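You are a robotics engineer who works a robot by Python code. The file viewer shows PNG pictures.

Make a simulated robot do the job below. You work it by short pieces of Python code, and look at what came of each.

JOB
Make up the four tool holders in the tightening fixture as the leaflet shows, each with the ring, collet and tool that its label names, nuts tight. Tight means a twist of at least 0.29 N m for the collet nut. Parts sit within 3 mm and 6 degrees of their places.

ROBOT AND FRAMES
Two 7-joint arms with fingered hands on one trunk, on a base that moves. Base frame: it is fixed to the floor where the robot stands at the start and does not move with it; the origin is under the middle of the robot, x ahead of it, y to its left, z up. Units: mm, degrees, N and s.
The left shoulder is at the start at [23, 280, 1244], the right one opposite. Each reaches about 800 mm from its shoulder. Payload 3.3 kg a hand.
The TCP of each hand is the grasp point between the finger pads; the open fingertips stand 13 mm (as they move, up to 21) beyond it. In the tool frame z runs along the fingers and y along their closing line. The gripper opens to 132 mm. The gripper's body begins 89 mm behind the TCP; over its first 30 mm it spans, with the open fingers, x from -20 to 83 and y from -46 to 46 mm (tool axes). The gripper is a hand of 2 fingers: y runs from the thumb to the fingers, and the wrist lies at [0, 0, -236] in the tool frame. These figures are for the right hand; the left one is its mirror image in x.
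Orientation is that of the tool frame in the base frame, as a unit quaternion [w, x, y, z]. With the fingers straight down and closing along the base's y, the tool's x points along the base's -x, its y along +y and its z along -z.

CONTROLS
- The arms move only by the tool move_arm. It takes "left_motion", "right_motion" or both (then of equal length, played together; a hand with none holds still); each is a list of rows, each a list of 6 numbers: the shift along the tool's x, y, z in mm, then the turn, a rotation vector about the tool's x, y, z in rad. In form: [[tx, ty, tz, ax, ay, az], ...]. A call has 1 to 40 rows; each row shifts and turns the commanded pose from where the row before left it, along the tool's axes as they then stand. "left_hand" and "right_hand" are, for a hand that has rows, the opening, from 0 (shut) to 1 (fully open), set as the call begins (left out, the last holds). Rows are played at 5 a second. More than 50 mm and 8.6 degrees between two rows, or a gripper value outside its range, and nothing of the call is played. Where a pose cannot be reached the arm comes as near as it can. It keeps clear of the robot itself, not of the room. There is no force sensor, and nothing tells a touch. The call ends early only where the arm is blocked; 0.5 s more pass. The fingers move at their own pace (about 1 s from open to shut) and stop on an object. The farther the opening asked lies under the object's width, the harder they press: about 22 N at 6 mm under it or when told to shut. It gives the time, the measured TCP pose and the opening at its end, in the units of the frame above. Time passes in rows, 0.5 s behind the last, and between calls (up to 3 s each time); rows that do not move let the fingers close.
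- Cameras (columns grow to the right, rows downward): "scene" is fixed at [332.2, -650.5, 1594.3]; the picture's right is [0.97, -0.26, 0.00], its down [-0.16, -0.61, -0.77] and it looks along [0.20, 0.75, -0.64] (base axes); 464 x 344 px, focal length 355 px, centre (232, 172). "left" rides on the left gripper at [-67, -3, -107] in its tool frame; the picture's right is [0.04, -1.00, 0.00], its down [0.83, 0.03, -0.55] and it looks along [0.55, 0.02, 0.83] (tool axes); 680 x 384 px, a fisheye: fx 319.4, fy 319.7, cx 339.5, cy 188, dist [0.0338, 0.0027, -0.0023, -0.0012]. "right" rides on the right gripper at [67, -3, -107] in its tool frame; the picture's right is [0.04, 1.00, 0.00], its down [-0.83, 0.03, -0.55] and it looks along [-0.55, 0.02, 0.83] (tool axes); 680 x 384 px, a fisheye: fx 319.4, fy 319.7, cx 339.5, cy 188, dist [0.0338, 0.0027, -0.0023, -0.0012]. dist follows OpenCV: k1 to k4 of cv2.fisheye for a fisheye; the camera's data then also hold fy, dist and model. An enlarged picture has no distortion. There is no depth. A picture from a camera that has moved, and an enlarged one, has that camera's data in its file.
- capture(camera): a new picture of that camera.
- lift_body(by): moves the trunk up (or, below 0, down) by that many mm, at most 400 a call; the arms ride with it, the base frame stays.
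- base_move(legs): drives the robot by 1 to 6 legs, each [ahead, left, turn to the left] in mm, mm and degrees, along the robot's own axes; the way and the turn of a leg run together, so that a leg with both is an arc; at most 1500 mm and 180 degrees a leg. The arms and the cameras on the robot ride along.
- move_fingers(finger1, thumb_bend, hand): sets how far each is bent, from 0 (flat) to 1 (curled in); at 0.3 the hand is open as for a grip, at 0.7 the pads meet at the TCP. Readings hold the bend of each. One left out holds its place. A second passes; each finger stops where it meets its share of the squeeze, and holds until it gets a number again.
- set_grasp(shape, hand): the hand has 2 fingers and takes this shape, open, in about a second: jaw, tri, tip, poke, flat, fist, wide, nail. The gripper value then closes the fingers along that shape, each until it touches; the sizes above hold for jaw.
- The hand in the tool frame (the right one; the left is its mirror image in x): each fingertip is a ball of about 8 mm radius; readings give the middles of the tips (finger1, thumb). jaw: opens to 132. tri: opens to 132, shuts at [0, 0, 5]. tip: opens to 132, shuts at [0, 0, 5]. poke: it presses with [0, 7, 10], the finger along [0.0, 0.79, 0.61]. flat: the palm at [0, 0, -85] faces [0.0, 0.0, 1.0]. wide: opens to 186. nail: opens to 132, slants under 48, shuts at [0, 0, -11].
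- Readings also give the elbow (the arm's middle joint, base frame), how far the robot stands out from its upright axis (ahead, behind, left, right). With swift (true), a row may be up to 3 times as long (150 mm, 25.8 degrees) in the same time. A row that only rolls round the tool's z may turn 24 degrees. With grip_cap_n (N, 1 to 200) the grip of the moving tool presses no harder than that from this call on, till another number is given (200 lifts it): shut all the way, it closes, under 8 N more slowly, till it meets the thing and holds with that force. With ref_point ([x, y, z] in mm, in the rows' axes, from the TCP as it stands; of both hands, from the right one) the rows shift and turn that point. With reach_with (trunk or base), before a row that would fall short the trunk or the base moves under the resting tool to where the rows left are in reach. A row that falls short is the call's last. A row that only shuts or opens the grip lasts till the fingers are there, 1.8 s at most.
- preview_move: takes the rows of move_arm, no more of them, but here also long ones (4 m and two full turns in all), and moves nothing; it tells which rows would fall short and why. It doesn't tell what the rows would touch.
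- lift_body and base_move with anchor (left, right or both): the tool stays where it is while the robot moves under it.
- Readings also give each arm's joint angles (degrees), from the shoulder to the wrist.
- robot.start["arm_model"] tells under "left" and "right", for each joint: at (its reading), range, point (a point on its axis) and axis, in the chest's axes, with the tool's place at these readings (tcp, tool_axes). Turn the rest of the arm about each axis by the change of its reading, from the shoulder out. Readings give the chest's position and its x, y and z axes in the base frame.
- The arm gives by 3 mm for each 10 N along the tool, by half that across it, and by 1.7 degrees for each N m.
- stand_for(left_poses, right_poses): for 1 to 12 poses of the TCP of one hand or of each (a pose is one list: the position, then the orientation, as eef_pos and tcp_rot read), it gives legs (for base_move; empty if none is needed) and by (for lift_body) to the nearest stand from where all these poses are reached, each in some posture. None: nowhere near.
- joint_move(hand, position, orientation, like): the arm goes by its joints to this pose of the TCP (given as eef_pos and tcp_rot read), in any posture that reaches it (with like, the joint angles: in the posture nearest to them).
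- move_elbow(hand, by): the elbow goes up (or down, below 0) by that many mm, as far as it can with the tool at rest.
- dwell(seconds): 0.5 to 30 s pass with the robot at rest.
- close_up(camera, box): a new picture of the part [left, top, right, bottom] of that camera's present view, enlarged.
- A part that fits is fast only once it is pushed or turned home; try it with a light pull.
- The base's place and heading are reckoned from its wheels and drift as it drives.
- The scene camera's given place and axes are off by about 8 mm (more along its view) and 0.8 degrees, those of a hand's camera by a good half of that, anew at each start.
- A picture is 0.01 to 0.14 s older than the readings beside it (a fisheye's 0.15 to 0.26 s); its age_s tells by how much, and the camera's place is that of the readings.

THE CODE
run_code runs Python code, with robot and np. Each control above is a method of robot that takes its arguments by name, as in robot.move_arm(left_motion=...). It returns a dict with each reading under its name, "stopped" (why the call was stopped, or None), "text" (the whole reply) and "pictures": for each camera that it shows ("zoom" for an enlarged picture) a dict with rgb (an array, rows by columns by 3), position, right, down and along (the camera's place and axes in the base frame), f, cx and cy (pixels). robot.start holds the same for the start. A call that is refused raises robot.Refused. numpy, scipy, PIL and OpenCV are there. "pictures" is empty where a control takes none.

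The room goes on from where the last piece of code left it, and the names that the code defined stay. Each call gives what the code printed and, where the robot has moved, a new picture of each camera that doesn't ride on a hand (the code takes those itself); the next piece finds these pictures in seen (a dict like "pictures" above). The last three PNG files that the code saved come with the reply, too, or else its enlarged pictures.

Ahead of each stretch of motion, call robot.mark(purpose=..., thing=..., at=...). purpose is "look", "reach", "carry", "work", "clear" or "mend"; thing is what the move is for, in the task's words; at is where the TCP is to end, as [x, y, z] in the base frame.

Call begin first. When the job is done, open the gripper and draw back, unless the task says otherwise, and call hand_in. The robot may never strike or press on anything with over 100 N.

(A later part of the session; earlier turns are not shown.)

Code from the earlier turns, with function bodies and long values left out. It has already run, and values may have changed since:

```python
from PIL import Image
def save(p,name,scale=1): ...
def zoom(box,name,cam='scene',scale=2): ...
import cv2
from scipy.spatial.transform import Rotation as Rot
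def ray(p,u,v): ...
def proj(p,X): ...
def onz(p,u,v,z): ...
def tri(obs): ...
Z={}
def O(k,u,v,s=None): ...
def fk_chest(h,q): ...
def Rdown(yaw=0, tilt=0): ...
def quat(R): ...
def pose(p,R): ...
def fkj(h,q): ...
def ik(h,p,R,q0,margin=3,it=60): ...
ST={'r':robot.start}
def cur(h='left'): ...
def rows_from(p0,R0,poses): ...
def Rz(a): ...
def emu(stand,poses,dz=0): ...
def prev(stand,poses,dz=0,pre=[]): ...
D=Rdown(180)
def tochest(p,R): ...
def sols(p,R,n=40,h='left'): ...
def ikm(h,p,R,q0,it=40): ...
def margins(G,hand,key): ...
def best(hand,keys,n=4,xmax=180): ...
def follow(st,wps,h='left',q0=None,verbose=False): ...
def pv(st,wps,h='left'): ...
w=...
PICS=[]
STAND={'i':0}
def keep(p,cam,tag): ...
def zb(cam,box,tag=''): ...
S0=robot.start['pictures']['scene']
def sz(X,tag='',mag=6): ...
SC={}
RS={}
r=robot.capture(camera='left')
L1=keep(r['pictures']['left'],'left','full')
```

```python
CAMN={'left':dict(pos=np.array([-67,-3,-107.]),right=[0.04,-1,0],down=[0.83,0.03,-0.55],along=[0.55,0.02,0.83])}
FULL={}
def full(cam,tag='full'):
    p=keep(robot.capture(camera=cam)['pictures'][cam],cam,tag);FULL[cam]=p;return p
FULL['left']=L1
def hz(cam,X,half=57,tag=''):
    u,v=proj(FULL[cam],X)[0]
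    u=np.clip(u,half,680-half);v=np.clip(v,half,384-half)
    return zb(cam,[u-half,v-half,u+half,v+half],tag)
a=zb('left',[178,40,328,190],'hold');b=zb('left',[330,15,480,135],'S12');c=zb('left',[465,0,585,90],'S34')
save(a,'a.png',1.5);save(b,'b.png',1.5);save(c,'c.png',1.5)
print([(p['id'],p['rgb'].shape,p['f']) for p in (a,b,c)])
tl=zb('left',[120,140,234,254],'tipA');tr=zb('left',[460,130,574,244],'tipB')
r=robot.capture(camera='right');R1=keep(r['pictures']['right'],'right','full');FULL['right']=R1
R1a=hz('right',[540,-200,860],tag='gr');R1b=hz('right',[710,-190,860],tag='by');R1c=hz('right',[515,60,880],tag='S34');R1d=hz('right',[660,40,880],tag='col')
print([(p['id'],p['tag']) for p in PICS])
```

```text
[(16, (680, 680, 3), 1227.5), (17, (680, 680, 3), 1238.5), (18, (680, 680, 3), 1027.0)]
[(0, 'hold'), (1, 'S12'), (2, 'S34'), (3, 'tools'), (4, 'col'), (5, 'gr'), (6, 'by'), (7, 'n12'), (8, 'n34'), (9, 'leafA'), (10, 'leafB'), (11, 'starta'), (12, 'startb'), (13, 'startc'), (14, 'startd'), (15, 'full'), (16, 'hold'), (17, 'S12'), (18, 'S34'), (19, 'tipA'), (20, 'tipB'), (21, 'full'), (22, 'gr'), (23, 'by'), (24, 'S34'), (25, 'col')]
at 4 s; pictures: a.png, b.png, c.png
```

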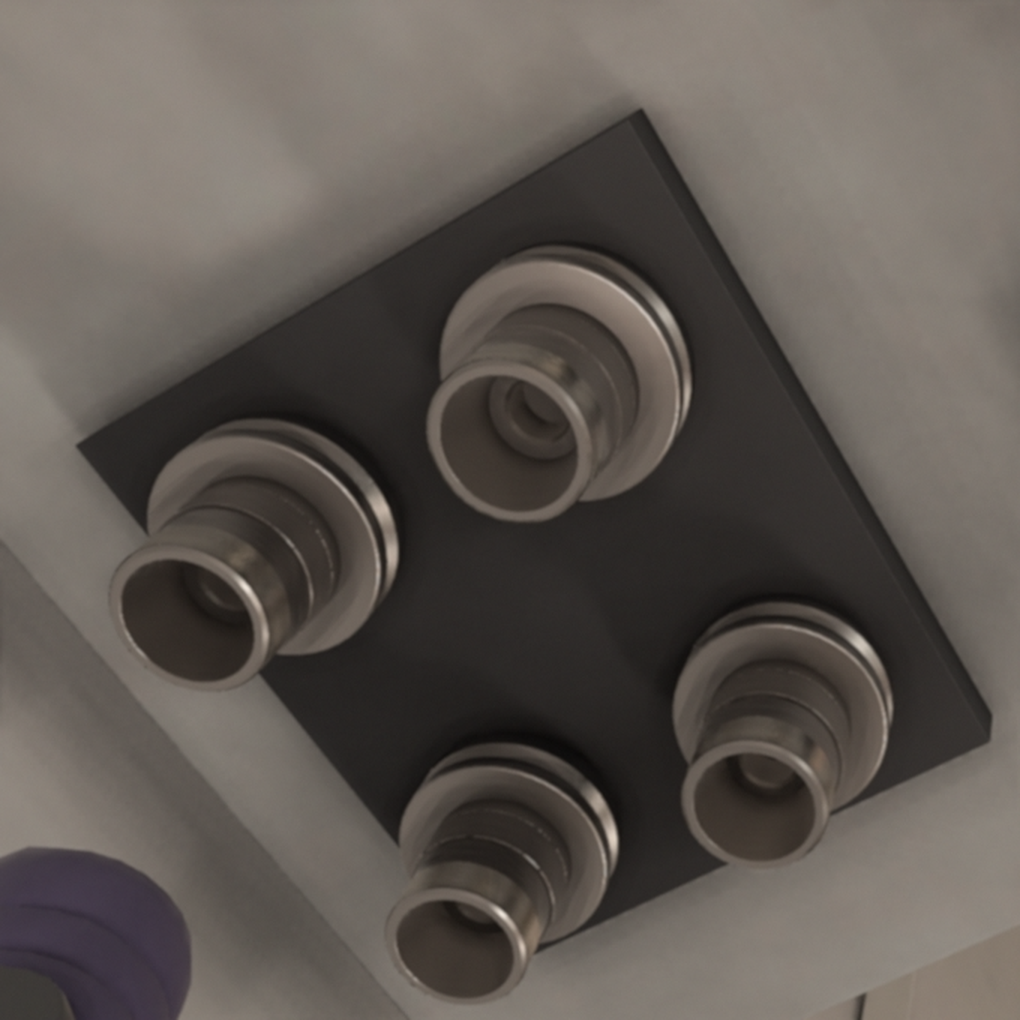

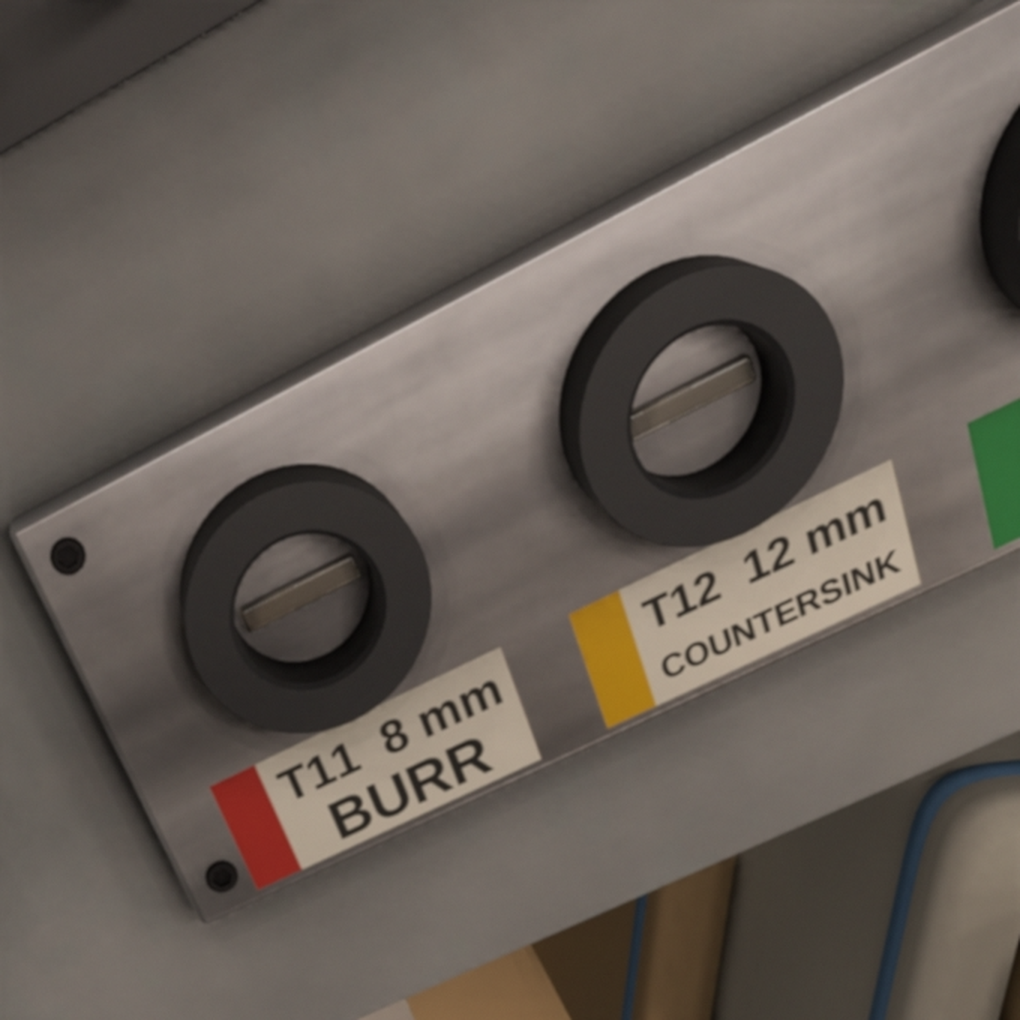

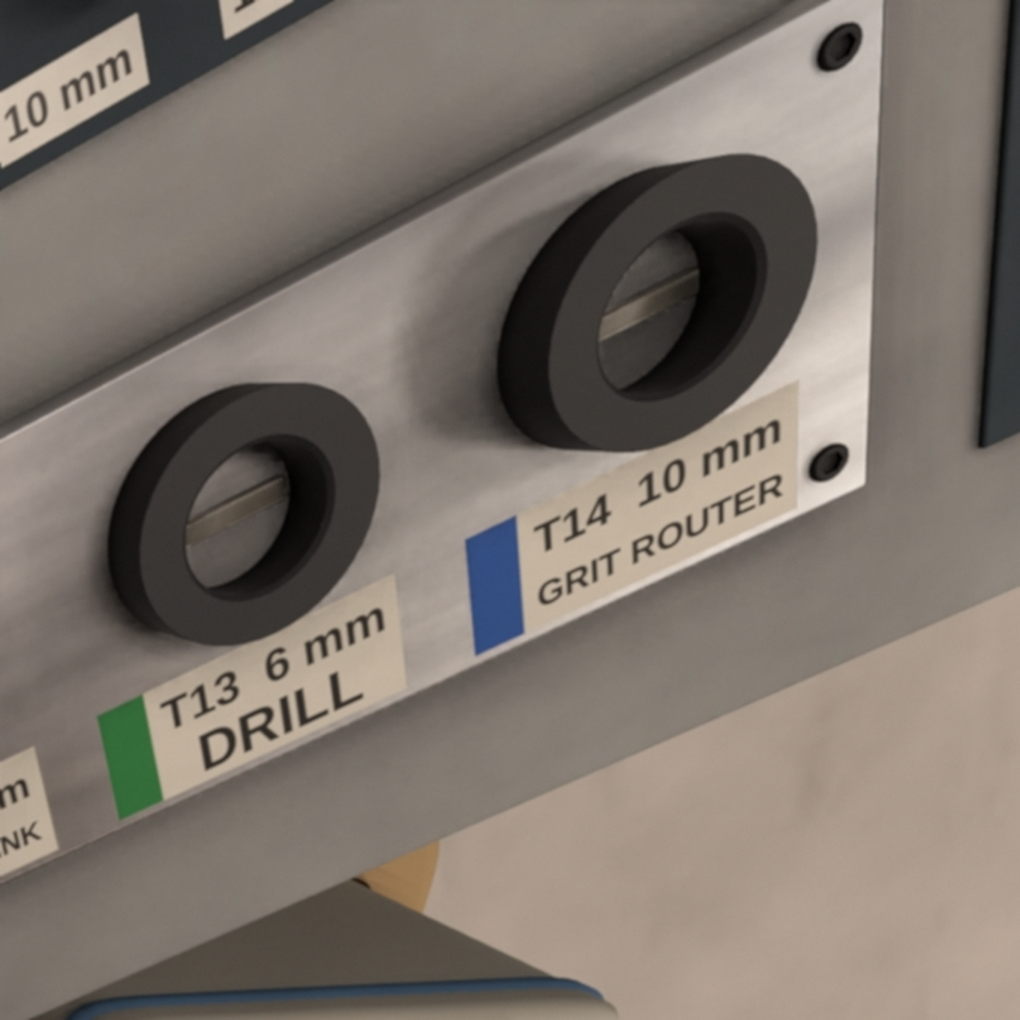

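```python
from scipy.spatial.transform import Slerp
CMD={}
def yawof(R): return np.degrees(np.arctan2(-R[1,0],-R[0,0]))
def interp(p0,R0,wps,step=40,astep=8.3,ease=True,blend=0):
    P=[np.array(p0,float)]+[np.array(w[0],float) for w in wps];Rs=[R0]+[w[1] for w in wps]
    st=[w[2] if len(w)>2 else step for w in wps]
    c=[max(np.linalg.norm(P[i+1]-P[i])/st[i],np.degrees(Rot.from_matrix(Rs[i].T@Rs[i+1]).magnitude())/astep,1e-6) for i in range(len(wps))]
    out=[]
    for i in range(len(wps)):
        a=ease and i==0 and c[i]>1.5; b=ease and i==len(wps)-1 and c[i]>1.5
        n=int(np.ceil(c[i]+0.5*a+0.5*b-1e-6));n=max(n,1)
        w=np.ones(n)
        if a:w[0]=.5
        if b:w[-1]=.5
        s=np.cumsum(w)/w.sum();sl=Slerp([0,1],Rot.from_matrix([Rs[i],Rs[i+1]]))
        for x in np.clip(s,0,1): out.append((P[i]+(P[i+1]-P[i])*x,sl(x).as_matrix()))
    return out
LOG=[]
def go(h,wps,opening=None,step=40,cap=None,hold=0,check=True,quiet=False,**kw):
    p0,R0=CMD.get(h) or cur(h)
    poses=interp(p0,R0,wps,step) if wps else []
    rows=rows_from(p0,R0,poses)+[[0.]*6]*hold
    if check and wps:
        t=robot.preview_move(**{h+'_motion':rows[:40]})['text'].split('\n')[0]
        if 'every row' not in t: raise RuntimeError(t)
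    a={h+'_motion':rows}
    if opening is not None:a[h+'_hand']=float(opening)
    if cap is not None:a['grip_cap_n']=cap
    r=robot.move_arm(**a,**kw);ST['r']=r
    if poses: CMD[h]=poses[-1]
    else: CMD[h]=(p0,R0)
    p,R=cur(h);e=p-CMD[h][0];er=np.degrees(Rot.from_matrix(R@CMD[h][1].T).as_rotvec())
    LOG.append((h,CMD[h],r))
    if not quiet: print('t',r['time_s'],'rows',len(rows),'at',p,'yaw %.1f'%yawof(R),'err',e,'rot err',np.round(er,2),'w',r[h+'_width'],'q',np.round(r[h+'_joint angles']),'stopped',r['stopped'])
    if r['stopped']: print(r['text'])
    return r
print(repr(ST['r']['left_tcp_rot']),repr(ST['r']['left_eef_pos']),repr(L1['right']),L1['right'][0])
robot.mark(purpose='reach',thing='tool holder',at=[468,507,935])
r=go('left',[([515,445,1190],Rdown(80))],opening=0.5)
print(r['text']);print(r['pictures'].keys())
p=full('left');save(p,'a.png',1.5)
a=hz('left',[520,560,910],90,'hold');save(a,'b.png',1.5)
```

```text
[-0.001, 0.174, 0.985, 0.001] [567.0, 372.5, 1293.2] array([-0.4, -0.9, -0. ]) -0.3818
t 7.7 rows 14 at [ 516.4  444.5 1191.6] yaw 80.0 err [ 1.4 -0.5  1.6] rot err [-0.1 -0.1  0. ] w 65.4 q [  2. 125.  -7. 115. -69.  29. -52.] stopped None
time_s: 7.7
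left_eef_pos: [516.4, 444.5, 1191.6]
left_tcp_rot: [0.0, -0.643, 0.766, -0.001]
left_width: 65.4
left_shape: jaw
left_bend: [0.5, 0.5]
left_fingertips: [[0.1, 40.9, 4.7], [0.3, -41.0, 5.0]]
left_joint angles: [2.0, 124.9, -7.1, 115.2, -69.4, 29.1, -52.2]
left_elbow: [320.3, 517.8, 1537.3]
right_eef_pos: [241.2, -371.9, 1224.8]
right_tcp_rot: [-0.001, 0.175, 0.985, 0.001]
right_width: 131.8
right_shape: jaw
right_bend: [0.3, 0.3]
right_fingertips: [[0.0, 74.1, 4.9], [-0.2, -74.3, 4.6]]
right_joint angles: [-12.9, 139.8, 25.5, 132.8, -55.6, 36.3, 72.0]
right_elbow: [32.8, -417.8, 1591.1]
left joints allow a turn about the tool's z of: [120.0, -220.0]
trunk travel left (down, up): [-655.0, 106.0]
robot x, y, heading: [102.8, 43.8, -20.3]
stands out: [327.0, 304.0, 610.0, 530.0]
chest position: [104.3, 44.9, 1372.2]
chest axes: [[0.9394, -0.3429, -0.0038], [0.3429, 0.9394, -0.0007], [0.0038, -0.0007, 1.0]]
dict_keys([])
at 8 s; pictures: scene, a.png, b.png
```

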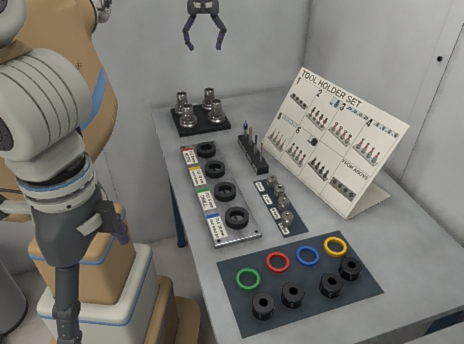

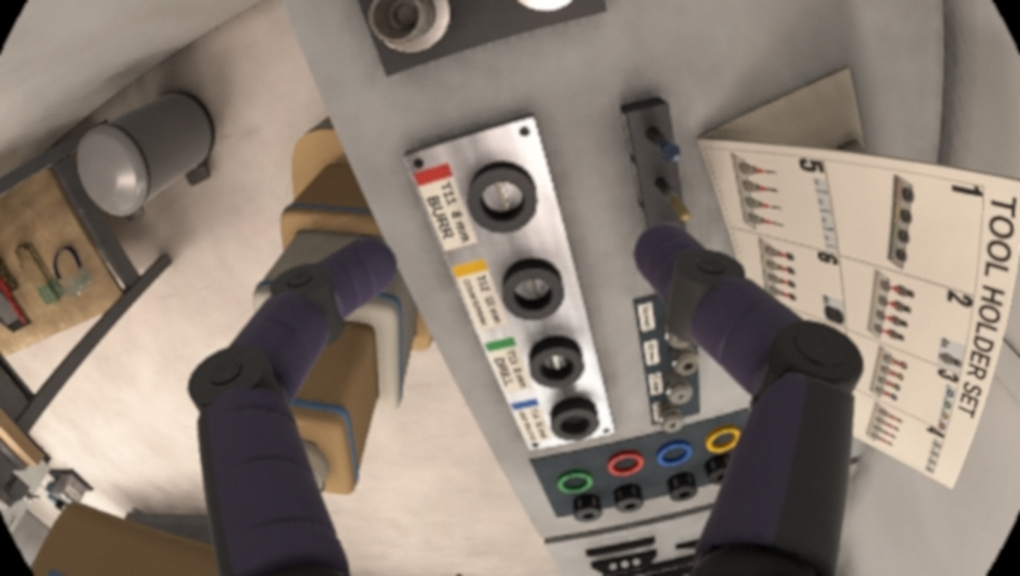

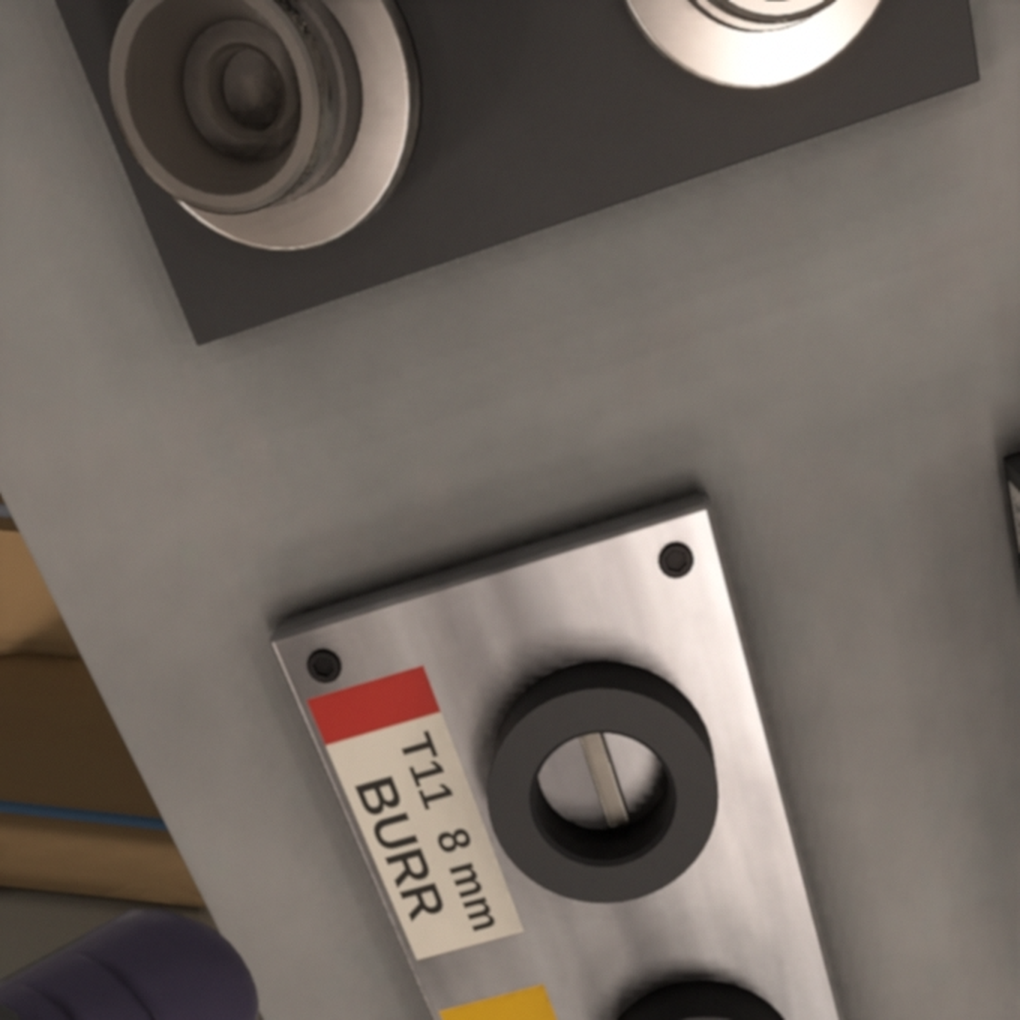

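```python
a=hz('left',[485,280,875],75,'S12');b=hz('left',[500,70,875],57,'S34');c=hz('left',[620,-190,860],70,'mat');d=hz('left',[650,320,900],57,'tools');e=hz('left',[660,40,880],57,'col')
sfa=sz([515,445,1200],'fing')
robot.mark(purpose='reach',thing='tool holder',at=[468,507,935])
r=go('left',[([465,505,1070],D)])
p=full('left');save(p,'a.png',1.5)
a=hz('left',[520,560,910],110,'hold');save(a,'b.png',1.5)
b=hz('left',[485,280,875],70,'S12');c=hz('left',[500,70,875],57,'S34')
sf=sz([468,507,1030],'fing');save(sf,'c.png',2)
print([(p['id'],p['tag']) for p in PICS[26:]])
```

```text
t 11.0 rows 14 at [ 467.5  504.2 1070.9] yaw -179.9 err [ 2.5 -0.8  0.9] rot err [-0.1  0.   0.1] w 65.4 q [ 22. 114. -46. 118. -60.   9.  38.] stopped None
[(26, 'full'), (27, 'hold'), (28, 'S12'), (29, 'S34'), (30, 'mat'), (31, 'tools'), (32, 'col'), (33, 'fing'), (34, 'full'), (35, 'hold'), (36, 'S12'), (37, 'S34'), (38, 'fing')]
at 11 s; pictures: scene, a.png, b.png, c.png
```

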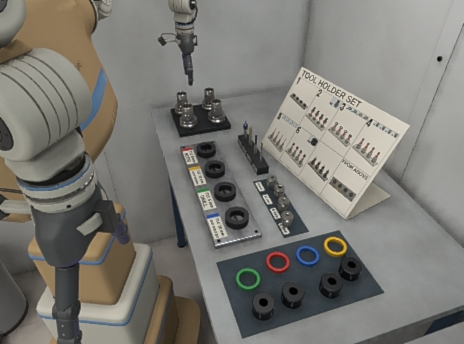

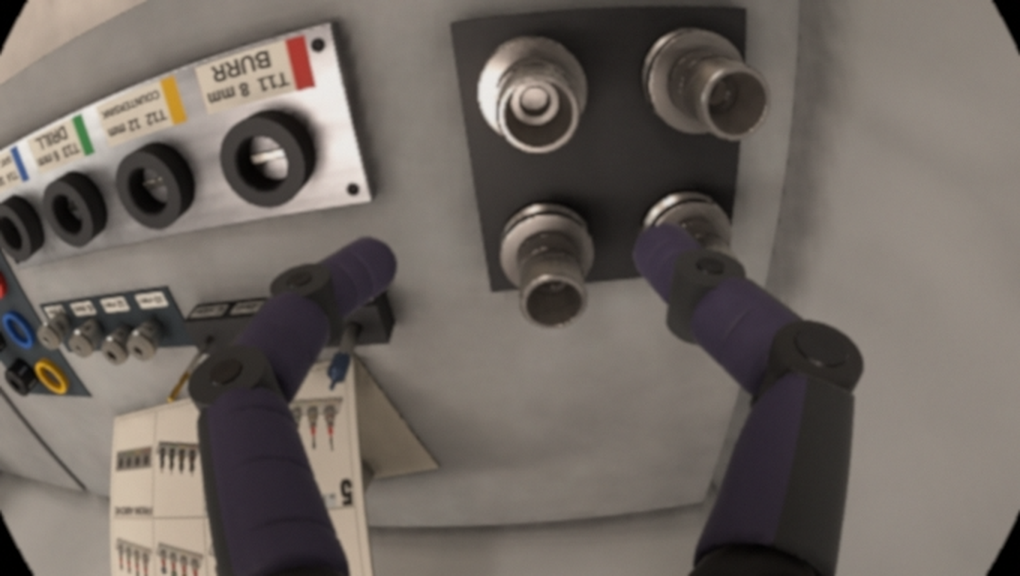

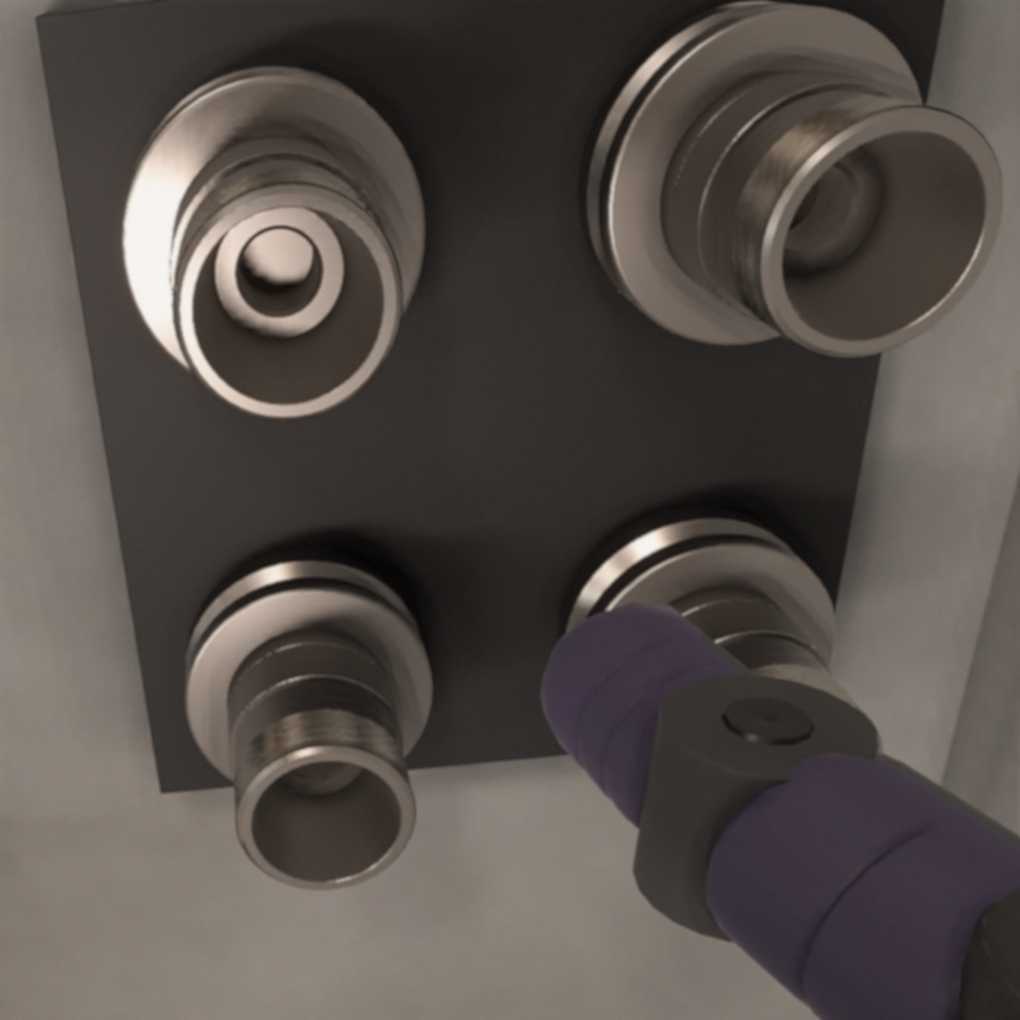

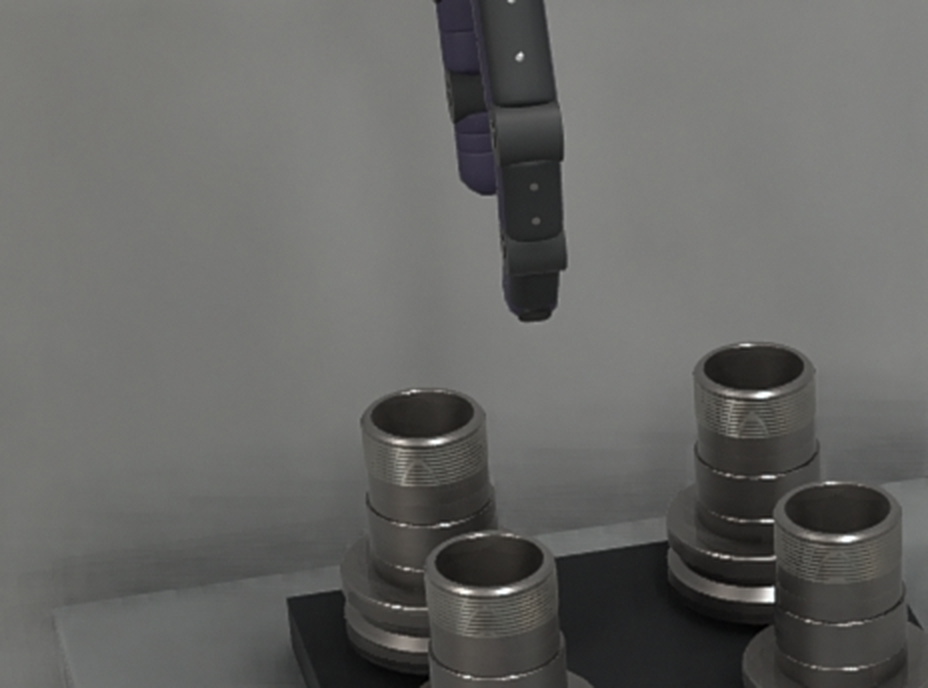

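```python
import scipy.sparse as sp
from scipy.ndimage import map_coordinates, gaussian_filter
for k in ('s_fix','s_hold','s_parts','s_tools','s_col','r_parts','r_fix'):
    p=dict(Z[k]);p['cam']='scene' if k[0]=='s' else 'right';p['stand']=0;p['tag']=k
    if k[0]=='r':p['tcp']=PICS[11]['tcp']
    PICS.append(p);p['id']=len(PICS)-1;Z[k]=p
def stopkey(p): return 'stop_%s_%d_%s'%(p['cam'],p['stand'],'_'.join('%.1f'%x for x in p['position']))
PAR={};PRI={}
def addp(n,v,sig=None,mean=None):
    v=np.atleast_1d(np.array(v,float));PAR[n]=v.copy()
    PRI[n]=(v.copy() if mean is None else np.array(mean,float),np.full(len(v),1e3) if sig is None else np.broadcast_to(np.array(sig,float),v.shape).copy())
addp('m_left',np.zeros(6),[4,4,4,.5,.5,.5]);addp('m_right',np.zeros(6),[4,4,4,.5,.5,.5]);addp('m_scene',np.zeros(6),[8,8,12,.8,.8,.8])
addp('stand0',np.zeros(3),[5,5,.6]);addp('stand1',np.zeros(3),1e-3)
STOPSIG=[.7,.7,.7,.1,.1,.1]
def rv(v): return cv2.Rodrigues(np.radians(np.array(v,float)))[0]
def standT(i,P=None):
    s=(P or PAR)['stand%d'%i];R=rv([0,0,s[2]]);c=np.array([500,150,0.])
    return R,c-R@c+[s[0],s[1],0]
def camnames(p):
    if p['cam']=='scene':return['m_scene']
    k=stopkey(p)
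    if k not in PAR:addp(k,np.zeros(6),STOPSIG)
    return['m_'+p['cam'],'stand%d'%p['stand'],k]
def ortho(A):
    U,_,V=np.linalg.svd(A);return U@V
def cc(p,P=None):
    P=P or PAR
    if '_A' not in p:p['_A']=ortho(np.c_[p['right'],p['down'],p['along']])
    A=p['_A'];m=P['m_'+p['cam']];pos=p['position']+A@m[:3];A=A@rv(m[3:])
    if p['cam']!='scene':
        camnames(p);s=P[stopkey(p)];t=p['tcp'][0];Rs=rv(s[3:]);pos=t+s[:3]+Rs@(pos-t);A=Rs@A
        R,t=standT(p['stand'],P);pos=R@pos+t;A=R@A
    q={k:p[k] for k in('f','cx','cy','fy','dist','model') if k in p}
    q.update(position=pos,right=A[:,0],down=A[:,1],along=A[:,2]);return q
def truetcp(p):
    camnames(p);s=PAR[stopkey(p)];t,R0=p['tcp'];R,tt=standT(p['stand']);return R@(t+s[:3])+tt,R@rv(s[3:])@R0
def solve(blocks,free=None,iters=8,verbose=True,huber=2.):
    # blocks: (names, fn(P)->whitened residuals, label)
    names=[n for n in dict.fromkeys(n for b in blocks for n in b[0]) if free is None or free(n)]
    off={};N=0
    for n in names:off[n]=N;N+=len(PAR[n])
    for it in range(iters):
        H=np.zeros((N,N));g=np.zeros(N)
        for n in names:
            s=slice(off[n],off[n]+len(PAR[n]));w=1/PRI[n][1]**2;H[s,s]+=np.diag(w);g[s]+=w*(PAR[n]-PRI[n][0])
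        for ns,fn,lab in blocks:
            ns=[n for n in ns if n in off]
            if not ns:continue
            r=fn(PAR);cols=[];idx=[]
            for n in ns:
                for j in range(len(PAR[n])):
                    PAR[n][j]+=1e-3;cols.append((fn(PAR)-r)/1e-3);PAR[n][j]-=1e-3;idx.append(off[n]+j)
            J=np.array(cols).T;w=1/(1+(r/huber)**2) if it>0 else np.ones(len(r))
            H[np.ix_(idx,idx)]+=J.T@(J*w[:,None]);g[idx]+=J.T@(w*r)
        d=-np.linalg.solve(H,g)
        for n in names:PAR[n]+=d[off[n]:off[n]+len(PAR[n])]
        if np.abs(d).max()<3e-3:break
    C=np.sqrt(np.diag(np.linalg.inv(H)));SIG={n:C[off[n]:off[n]+len(PAR[n])] for n in names}
    return SIG
# fixture model: fx=[x,y,az,pitch]; along u (toward S1), v toward +x
addp('fx',[508,172,4.2,106]);addp('fz',[862,887]);addp('lab',[42,-42,-38,-70]);addp('scr',[210,38,-62])
def FX(P,u,v,z):
    x,y,a,_=P['fx'];a=np.radians(a);u=np.asarray(u,float);v=np.asarray(v,float)
    return np.stack(np.broadcast_arrays(x-np.sin(a)*u+np.cos(a)*v,y+np.cos(a)*u+np.sin(a)*v,z),-1)
def su(P,i): return (2.5-i)*P['fx'][3]
def sock(i,P=None):P=P or PAR;return FX(P,su(P,i),0,P['fz'][1])
def LM(name,P):
    if name[0]=='L':
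        i=int(name[1]);j=int(name[2]);l=P['lab'];return FX(P,su(P,i)+l[j//2],l[2+j%2],P['fz'][0])
    if name[0]=='S':return sock(int(name[1]),P)
    return P[name][:3]
def LMn(name): return ['fx','fz','lab'] if name[0] in 'LS' else [name]
CL={}
def clicks(pid,s,**k):
    for n,(u,v) in k.items():CL[(pid,n)]=((u+.5)/s-.5,(v+.5)/s-.5)
clicks(17,1.5,L10=(211,786),L11=(258,889),L12=(501,647),L13=(542,759),L20=(569,614),L21=(608,729),L22=(892,459),L23=(921,583),sfl=(67,555),snl=(221,876))
clicks(18,1.5,L30=(97,715),L31=(120,820),L32=(396,574),L33=(407,684),L40=(466,539),L41=(476,656),L42=(799,380),L43=(797,510),sfr=(839,46),snr=(828,462),mat0=(981,448))
clicks(16,1.5,hD=(509,440),hB=(189,618),hC=(755,803),hA=(457,943))
clicks(27,1.5,L10=(424,666),L11=(308,699),L12=(523,931),L13=(416,959),sfl=(675,559),snl=(323,665),rnr=(197,345),rfr=(979,80),S1=(603,794))
clicks(35,1.5,hC=(289,303),hA=(882,230),hD=(326,817),rnr=(37,18),rfr=(161,794))
clicks(Z['s_fix']['id'],2,L10=(208,75),L11=(147,83),L12=(242,165),L13=(179,177),L20=(252,186),L21=(188,198),L22=(295,290),L23=(225,304),L30=(304,317),L31=(236,329),L32=(353,435),L33=(277,451),L40=(364,466),L41=(292,482),L42=(421,605),L43=(342,625),snl=(157,73),sfl=(330,43),snr=(367,633),sfr=(591,577),S3=(404,320),S2=(343,190),S1=(290,76))
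clicks(Z['s_hold']['id'],2,hA=(240,162),hB=(566,117),hC=(307,305),hD=(651,255),rnr=(215,633),rfr=(828,529))
clicks(Z['r_fix']['id'],1.5,S3=(321,378),S2=(541,376),S1=(765,373),snl=(935,239),L10=(868,282),L11=(932,223),L12=(682,285),L13=(742,225),L20=(645,286),L21=(699,227),L22=(459,288),L23=(505,229),L30=(421,289),L31=(465,230),L32=(237,291),L33=(273,232),L40=(197,291),L41=(232,233))
clicks(Z['r_parts']['id'],1.5,mat1=(120,55),mat2=(94,827),mat3=(624,822))
clicks(Z['s_parts']['id'],2,mat1=(149,657),mat2=(923,406),mat3=(678,67),mat0=(7,244))
clicks(34,1.5,snl=(318,45),sfl=(352,189))
for n in set(k[1] for k in CL):
    if n[0] not in 'LS' and n not in PAR:
        addp(n,tri([(PICS[k[0]],*CL[k]) for k in CL if k[1]==n])[0])
def clickblocks(sig=0.8):
    B=[]
    for (pid,n),uv in CL.items():
        p=PICS[pid];B.append((camnames(p)+LMn(n),lambda P,p=p,n=n,uv=np.array(uv):(proj(cc(p,P),LM(n,P))[0]-uv)/sig,(pid,n)))
    return B
B=clickblocks();SIG=solve(B)
np.set_printoptions(precision=2,suppress=True,linewidth=170)
for n in SIG:print(n,PAR[n],SIG[n])
print([(b[2],np.round(b[1](PAR)*.8,1)) for b in B if np.abs(b[1](PAR)).max()>1.2])
```

```text
m_left [-2.11  0.82 -1.47  0.38  0.02  0.25] [1.04 1.9  2.49 0.14 0.18 0.23]
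stand1 [ 0. -0. -0.] [0. 0. 0.]
stop_left_1_626.6_346.1_1399.4 [ 0.37 -0.24  0.18 -0.02 -0.03 -0.02] [0.65 0.65 0.62 0.09 0.09 0.08]
fx [495.34 170.87   3.98 110.23] [1.31 1.18 0.26 0.43]
fz [866.99 888.06] [3.26 3.24]
lab [ 43.92 -46.19 -40.49 -76.38] [0.39 0.38 0.32 0.41]
sfl [517.04 390.61 867.35] [0.64 0.59 3.35]
snl [412.85 383.32 867.22] [0.75 0.72 3.31]
sfr [547.64 -45.52 867.54] [2.24 1.98 3.36]
snr [443.53 -52.66 867.12] [2.27 2.02 3.35]
mat0 [ 424.49 -106.75  851.73] [2.51 2.26 3.4 ]
hD [560.88 526.34 952.17] [0.75 0.73 3.17]
hB [553.51 627.51 951.17] [1.08 1.31 3.37]
hC [450.93 518.68 952.54] [0.74 0.71 3.2 ]
hA [443.69 618.92 951.54] [1.06 1.17 3.29]
stop_left_1_529.8_509.3_1298.4 [-0.52 -0.15 -0.38 -0.03  0.05 -0.02] [0.61 0.61 0.59 0.09 0.09 0.08]
rnr [409.48 470.74 870.  ] [0.73 0.71 3.37]
rfr [609.01 484.48 869.97] [0.82 0.78 3.38]
stop_left_1_398.4_508.0_1176.6 [0.19 0.33 0.25 0.05 0.02 0.04] [0.65 0.65 0.62 0.09 0.09 0.08]
m_scene [-5.27 -7.87  5.47 -0.27 -0.54 -0.84] [5.02 4.01 5.11 0.17 0.22 0.23]
m_right [-0.11 -1.86  2.12  0.46  0.15 -0.29] [3.41 3.31 3.07 0.24 0.22 0.3 ]
stand0 [-0.58 -0.19  0.41] [3.88 3.79 0.39]
stop_right_0_208.9_-347.5_1199.9 [-0.01 -0.   -0.09 -0.    0.02  0.01] [0.7  0.7  0.69 0.1  0.1  0.1 ]
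mat1 [ 438.57 -305.55  850.61] [3.43 3.09 3.69]
mat2 [ 788.57 -281.68  851.4 ] [4.4  3.33 4.22]
mat3 [775.97 -81.3  850.47] [3.6  2.9  4.13]
[((17, 'L21'), array([ 0.1, -1.1])), ((18, 'L33'), array([0.6, 2.5])), ((18, 'L43'), array([ 0.3, -1.3])), ((27, 'rnr'), array([ 1.1, -0.3])), ((35, 'rnr'), array([-0.2, -1.2])), ((39, 'L30'), array([-0.2, -1.1])), ((39, 'L33'), array([1.3, 0.2])), ((39, 'S3'), array([0.2, 1.7])), ((45, 'S1'), array([-1. ,  0.1])), ((45, 'L10'), array([-1.4,  0.5])), ((45, 'L11'), array([1.7, 0.4])), ((45, 'L20'), array([-2.3, -0.3])), ((45, 'L23'), array([1.7, 0.1])), ((45, 'L30'), array([-1.8, -0.5])), ((34, 'sfl'), array([1.1, 0.3]))]
at 11 s; pictures: none, as the robot has not moved
```

```python
t1=zb('left',[190,130,304,244],'tipA');t2=zb('left',[400,120,514,234],'tipB')
def tile(ps,name,cols=2,size=680):
    ims=[]
    for p in ps:
        a=p['rgb'] if isinstance(p,dict) else p
        s=size/max(a.shape[:2]);a=cv2.resize(a,None,fx=s,fy=s,interpolation=cv2.INTER_CUBIC if s>1 else cv2.INTER_AREA);ims.append(a)
    H=max(a.shape[0] for a in ims);W=max(a.shape[1] for a in ims);rows=(len(ims)+cols-1)//cols
    out=np.zeros((H*rows,W*cols,3),np.uint8)
    for i,a in enumerate(ims):out[i//cols*H:i//cols*H+a.shape[0],i%cols*W:i%cols*W+a.shape[1]]=a
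    Image.fromarray(out).save(name)
def sph(c,r,cam,ts):
    d=c-cam['position'];L=np.linalg.norm(d);d=d/L
    a=cam['right']-d*(cam['right']@d);a/=np.linalg.norm(a);b=np.cross(d,a);ts=np.radians(ts)
    return c-d*r*r/L+r*np.sqrt(1-(r/L)**2)*(np.outer(np.cos(ts),a)+np.outer(np.sin(ts),b))
def draw(p,curves,s=1,col=(0,255,0),im=None,gain=1):
    if im is None: im=cv2.resize(np.clip(p['rgb']*float(gain),0,255).astype(np.uint8),None,fx=s,fy=s,interpolation=cv2.INTER_CUBIC)
    c=cc(p)
    for X in curves:
        for u,v in (proj(c,X)+.5)*s-.5:
            if abs(u)<5000 and abs(v)<5000: cv2.circle(im,(int(round(u*16)),int(round(v*16))),16,col,-1,cv2.LINE_AA,4)
    return im
ims=[]
for p,y in ((PICS[19],74.5),(PICS[20],-74.5),(t1,41),(t2,-41)):
    t,R=truetcp(p);ims.append(draw(p,[sph(t+R@[0,y,5],8,cc(p),np.arange(0,360,10))],gain=1.5))
tile(ims,'a.png',2,600)
```

```text
at 11 s; pictures: a.png
```

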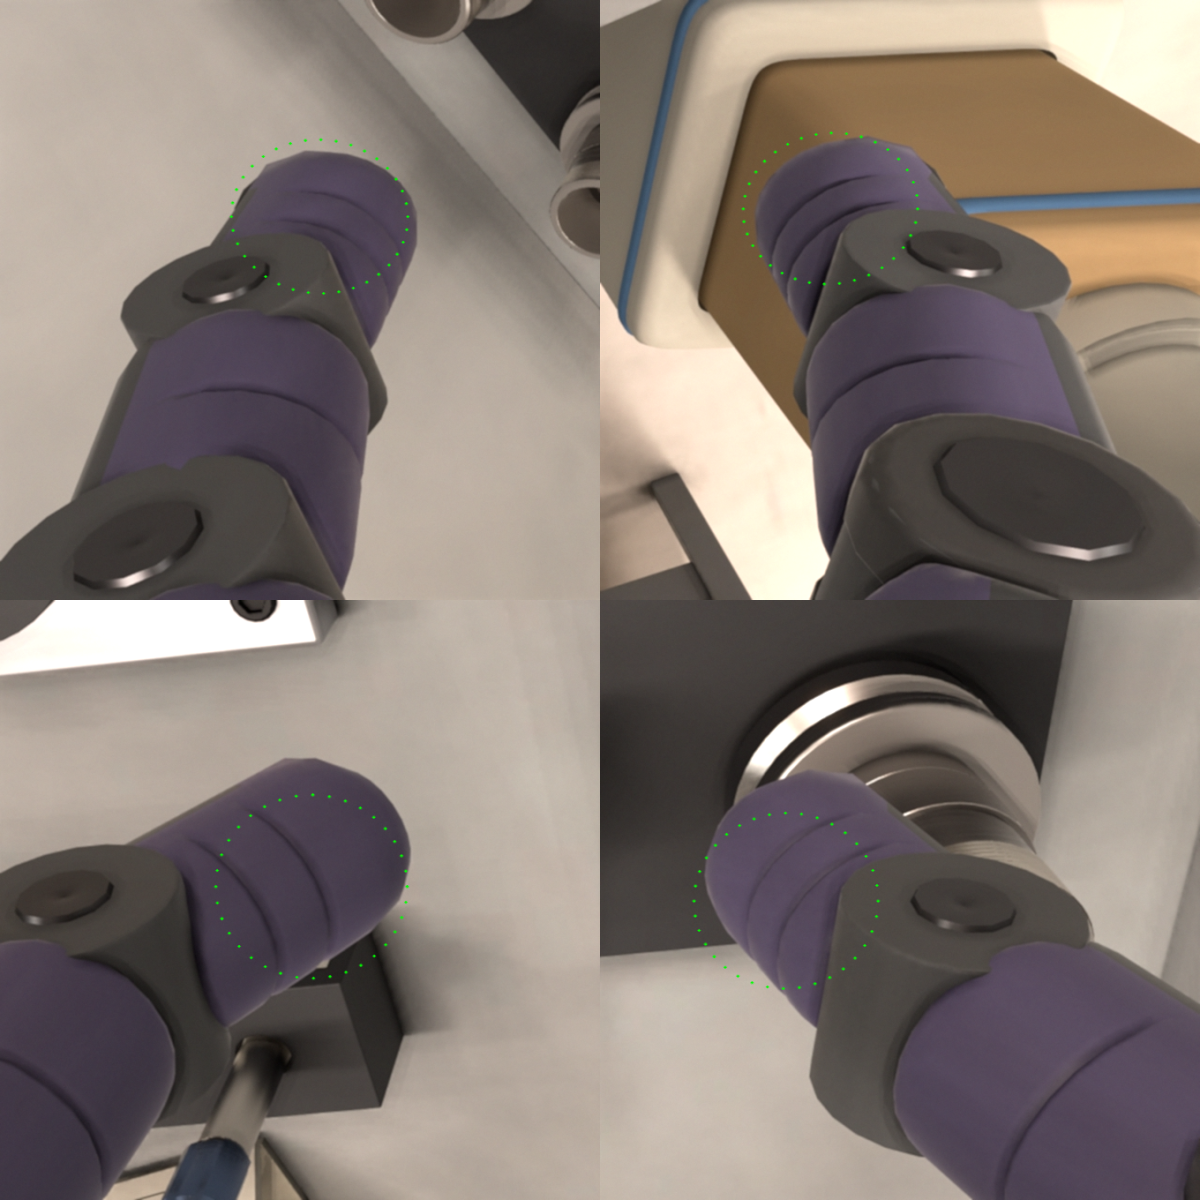

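```python
r=robot.capture(camera='left');print(r['text']);print([k for k in r]);p=r['pictures']['left'];print(p['position'],p['right'].tolist(),p['down'].tolist(),p['along'].tolist())
print(ST['r']['left_eef_pos'],ST['r']['left_tcp_rot'])
for i in (15,16,19,26,27,31,34,35,36,t1['id']):
    p=PICS[i];t,R=p['tcp'];print(i,p['position'],R.T@(p['position']-t),np.round(R.T@p['along'],4).tolist(),np.round(R.T@p['right'],4).tolist())
```

```text
taken
['stopped', 'text', 'taken', 'pictures']
[ 398.4  508.  1176.6] [0.0404, 0.9992, 0.0002] [0.8331, -0.0338, 0.552] [0.5515, -0.0221, -0.8339]
[467.5, 504.2, 1070.9] [0.001, 1.0, 0.001, 0.0]
15 [ 626.6  346.1 1399.4] [ -64.79   -4.21 -106.36] [0.5511, 0.0224, 0.8341] [0.0421, -0.9991, -0.0009]
16 [ 626.6  346.1 1399.4] [ -64.79   -4.21 -106.36] [0.5511, 0.0224, 0.8341] [0.0421, -0.9991, -0.0009]
19 [ 626.6  346.1 1399.4] [ -64.79   -4.21 -106.36] [0.5511, 0.0224, 0.8341] [0.0421, -0.9991, -0.0009]
26 [ 529.8  509.3 1298.4] [ -66.     -2.13 -106.88] [0.5518, 0.0223, 0.8337] [0.0417, -0.9991, -0.001]
27 [ 529.8  509.3 1298.4] [ -66.     -2.13 -106.88] [0.5518, 0.0223, 0.8337] [0.0417, -0.9991, -0.001]
31 [ 529.8  509.3 1298.4] [ -66.     -2.13 -106.88] [0.5518, 0.0223, 0.8337] [0.0417, -0.9991, -0.001]
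34 [ 398.4  508.  1176.6] [ -69.09   -3.73 -105.71] [0.5515, 0.0215, 0.8339] [0.0424, -0.9991, -0.0022]
35 [ 398.4  508.  1176.6] [ -69.09   -3.73 -105.71] [0.5515, 0.0215, 0.8339] [0.0424, -0.9991, -0.0022]
36 [ 398.4  508.  1176.6] [ -69.09   -3.73 -105.71] [0.5515, 0.0215, 0.8339] [0.0424, -0.9991, -0.0022]
46 [ 398.4  508.  1176.6] [ -69.09   -3.73 -105.71] [0.5515, 0.0215, 0.8339] [0.0424, -0.9991, -0.0022]
at 11 s; pictures: none, as the robot has not moved
```

```python
r=robot.dwell(seconds=0.5);print(r['text']);ST['r']=r
p=robot.capture(camera='left')['pictures']['left'];print(p['position'],p['right'].tolist())
p=robot.capture(camera='right')['pictures']['right'];print(p['position'],R1['position']);t,R=cur('right');print(R.T@(p['position']-t))
```

```text
time_s: 11.5
left_eef_pos: [467.5, 504.2, 1070.8]
left_tcp_rot: [0.001, 1.0, 0.0, 0.0]
left_width: 65.4
left_shape: jaw
left_bend: [0.5, 0.5]
left_fingertips: [[0.1, 40.9, 4.7], [0.3, -41.0, 5.0]]
left_joint angles: [21.6, 113.5, -45.7, 118.4, -60.3, 9.0, 37.5]
left_elbow: [294.8, 568.7, 1470.2]
right_eef_pos: [241.2, -371.5, 1224.9]
right_tcp_rot: [-0.001, 0.175, 0.985, 0.001]
right_width: 131.8
right_shape: jaw
right_bend: [0.3, 0.3]
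right_fingertips: [[0.0, 74.1, 4.9], [-0.2, -74.3, 4.6]]
right_joint angles: [-12.9, 139.8, 25.5, 132.7, -55.6, 36.4, 71.9]
right_elbow: [37.8, -419.2, 1591.1]
trunk travel left (down, up): [-655.0, 106.0]
robot x, y, heading: [102.8, 43.8, -20.3]
stands out: [322.0, 304.0, 629.0, 529.0]
chest position: [103.0, 45.3, 1372.2]
chest axes: [[0.9394, -0.3429, -0.0035], [0.3428, 0.9394, -0.0009], [0.0036, -0.0003, 1.0]]
[ 398.4  508.1 1176.6] [0.0415, 0.9992, 0.0002]
[ 175.6 -350.7 1330.9] [ 174.8 -351.6 1330.9]
[  69.     -2.9  -105.85]
at 11 s; pictures: scene
```

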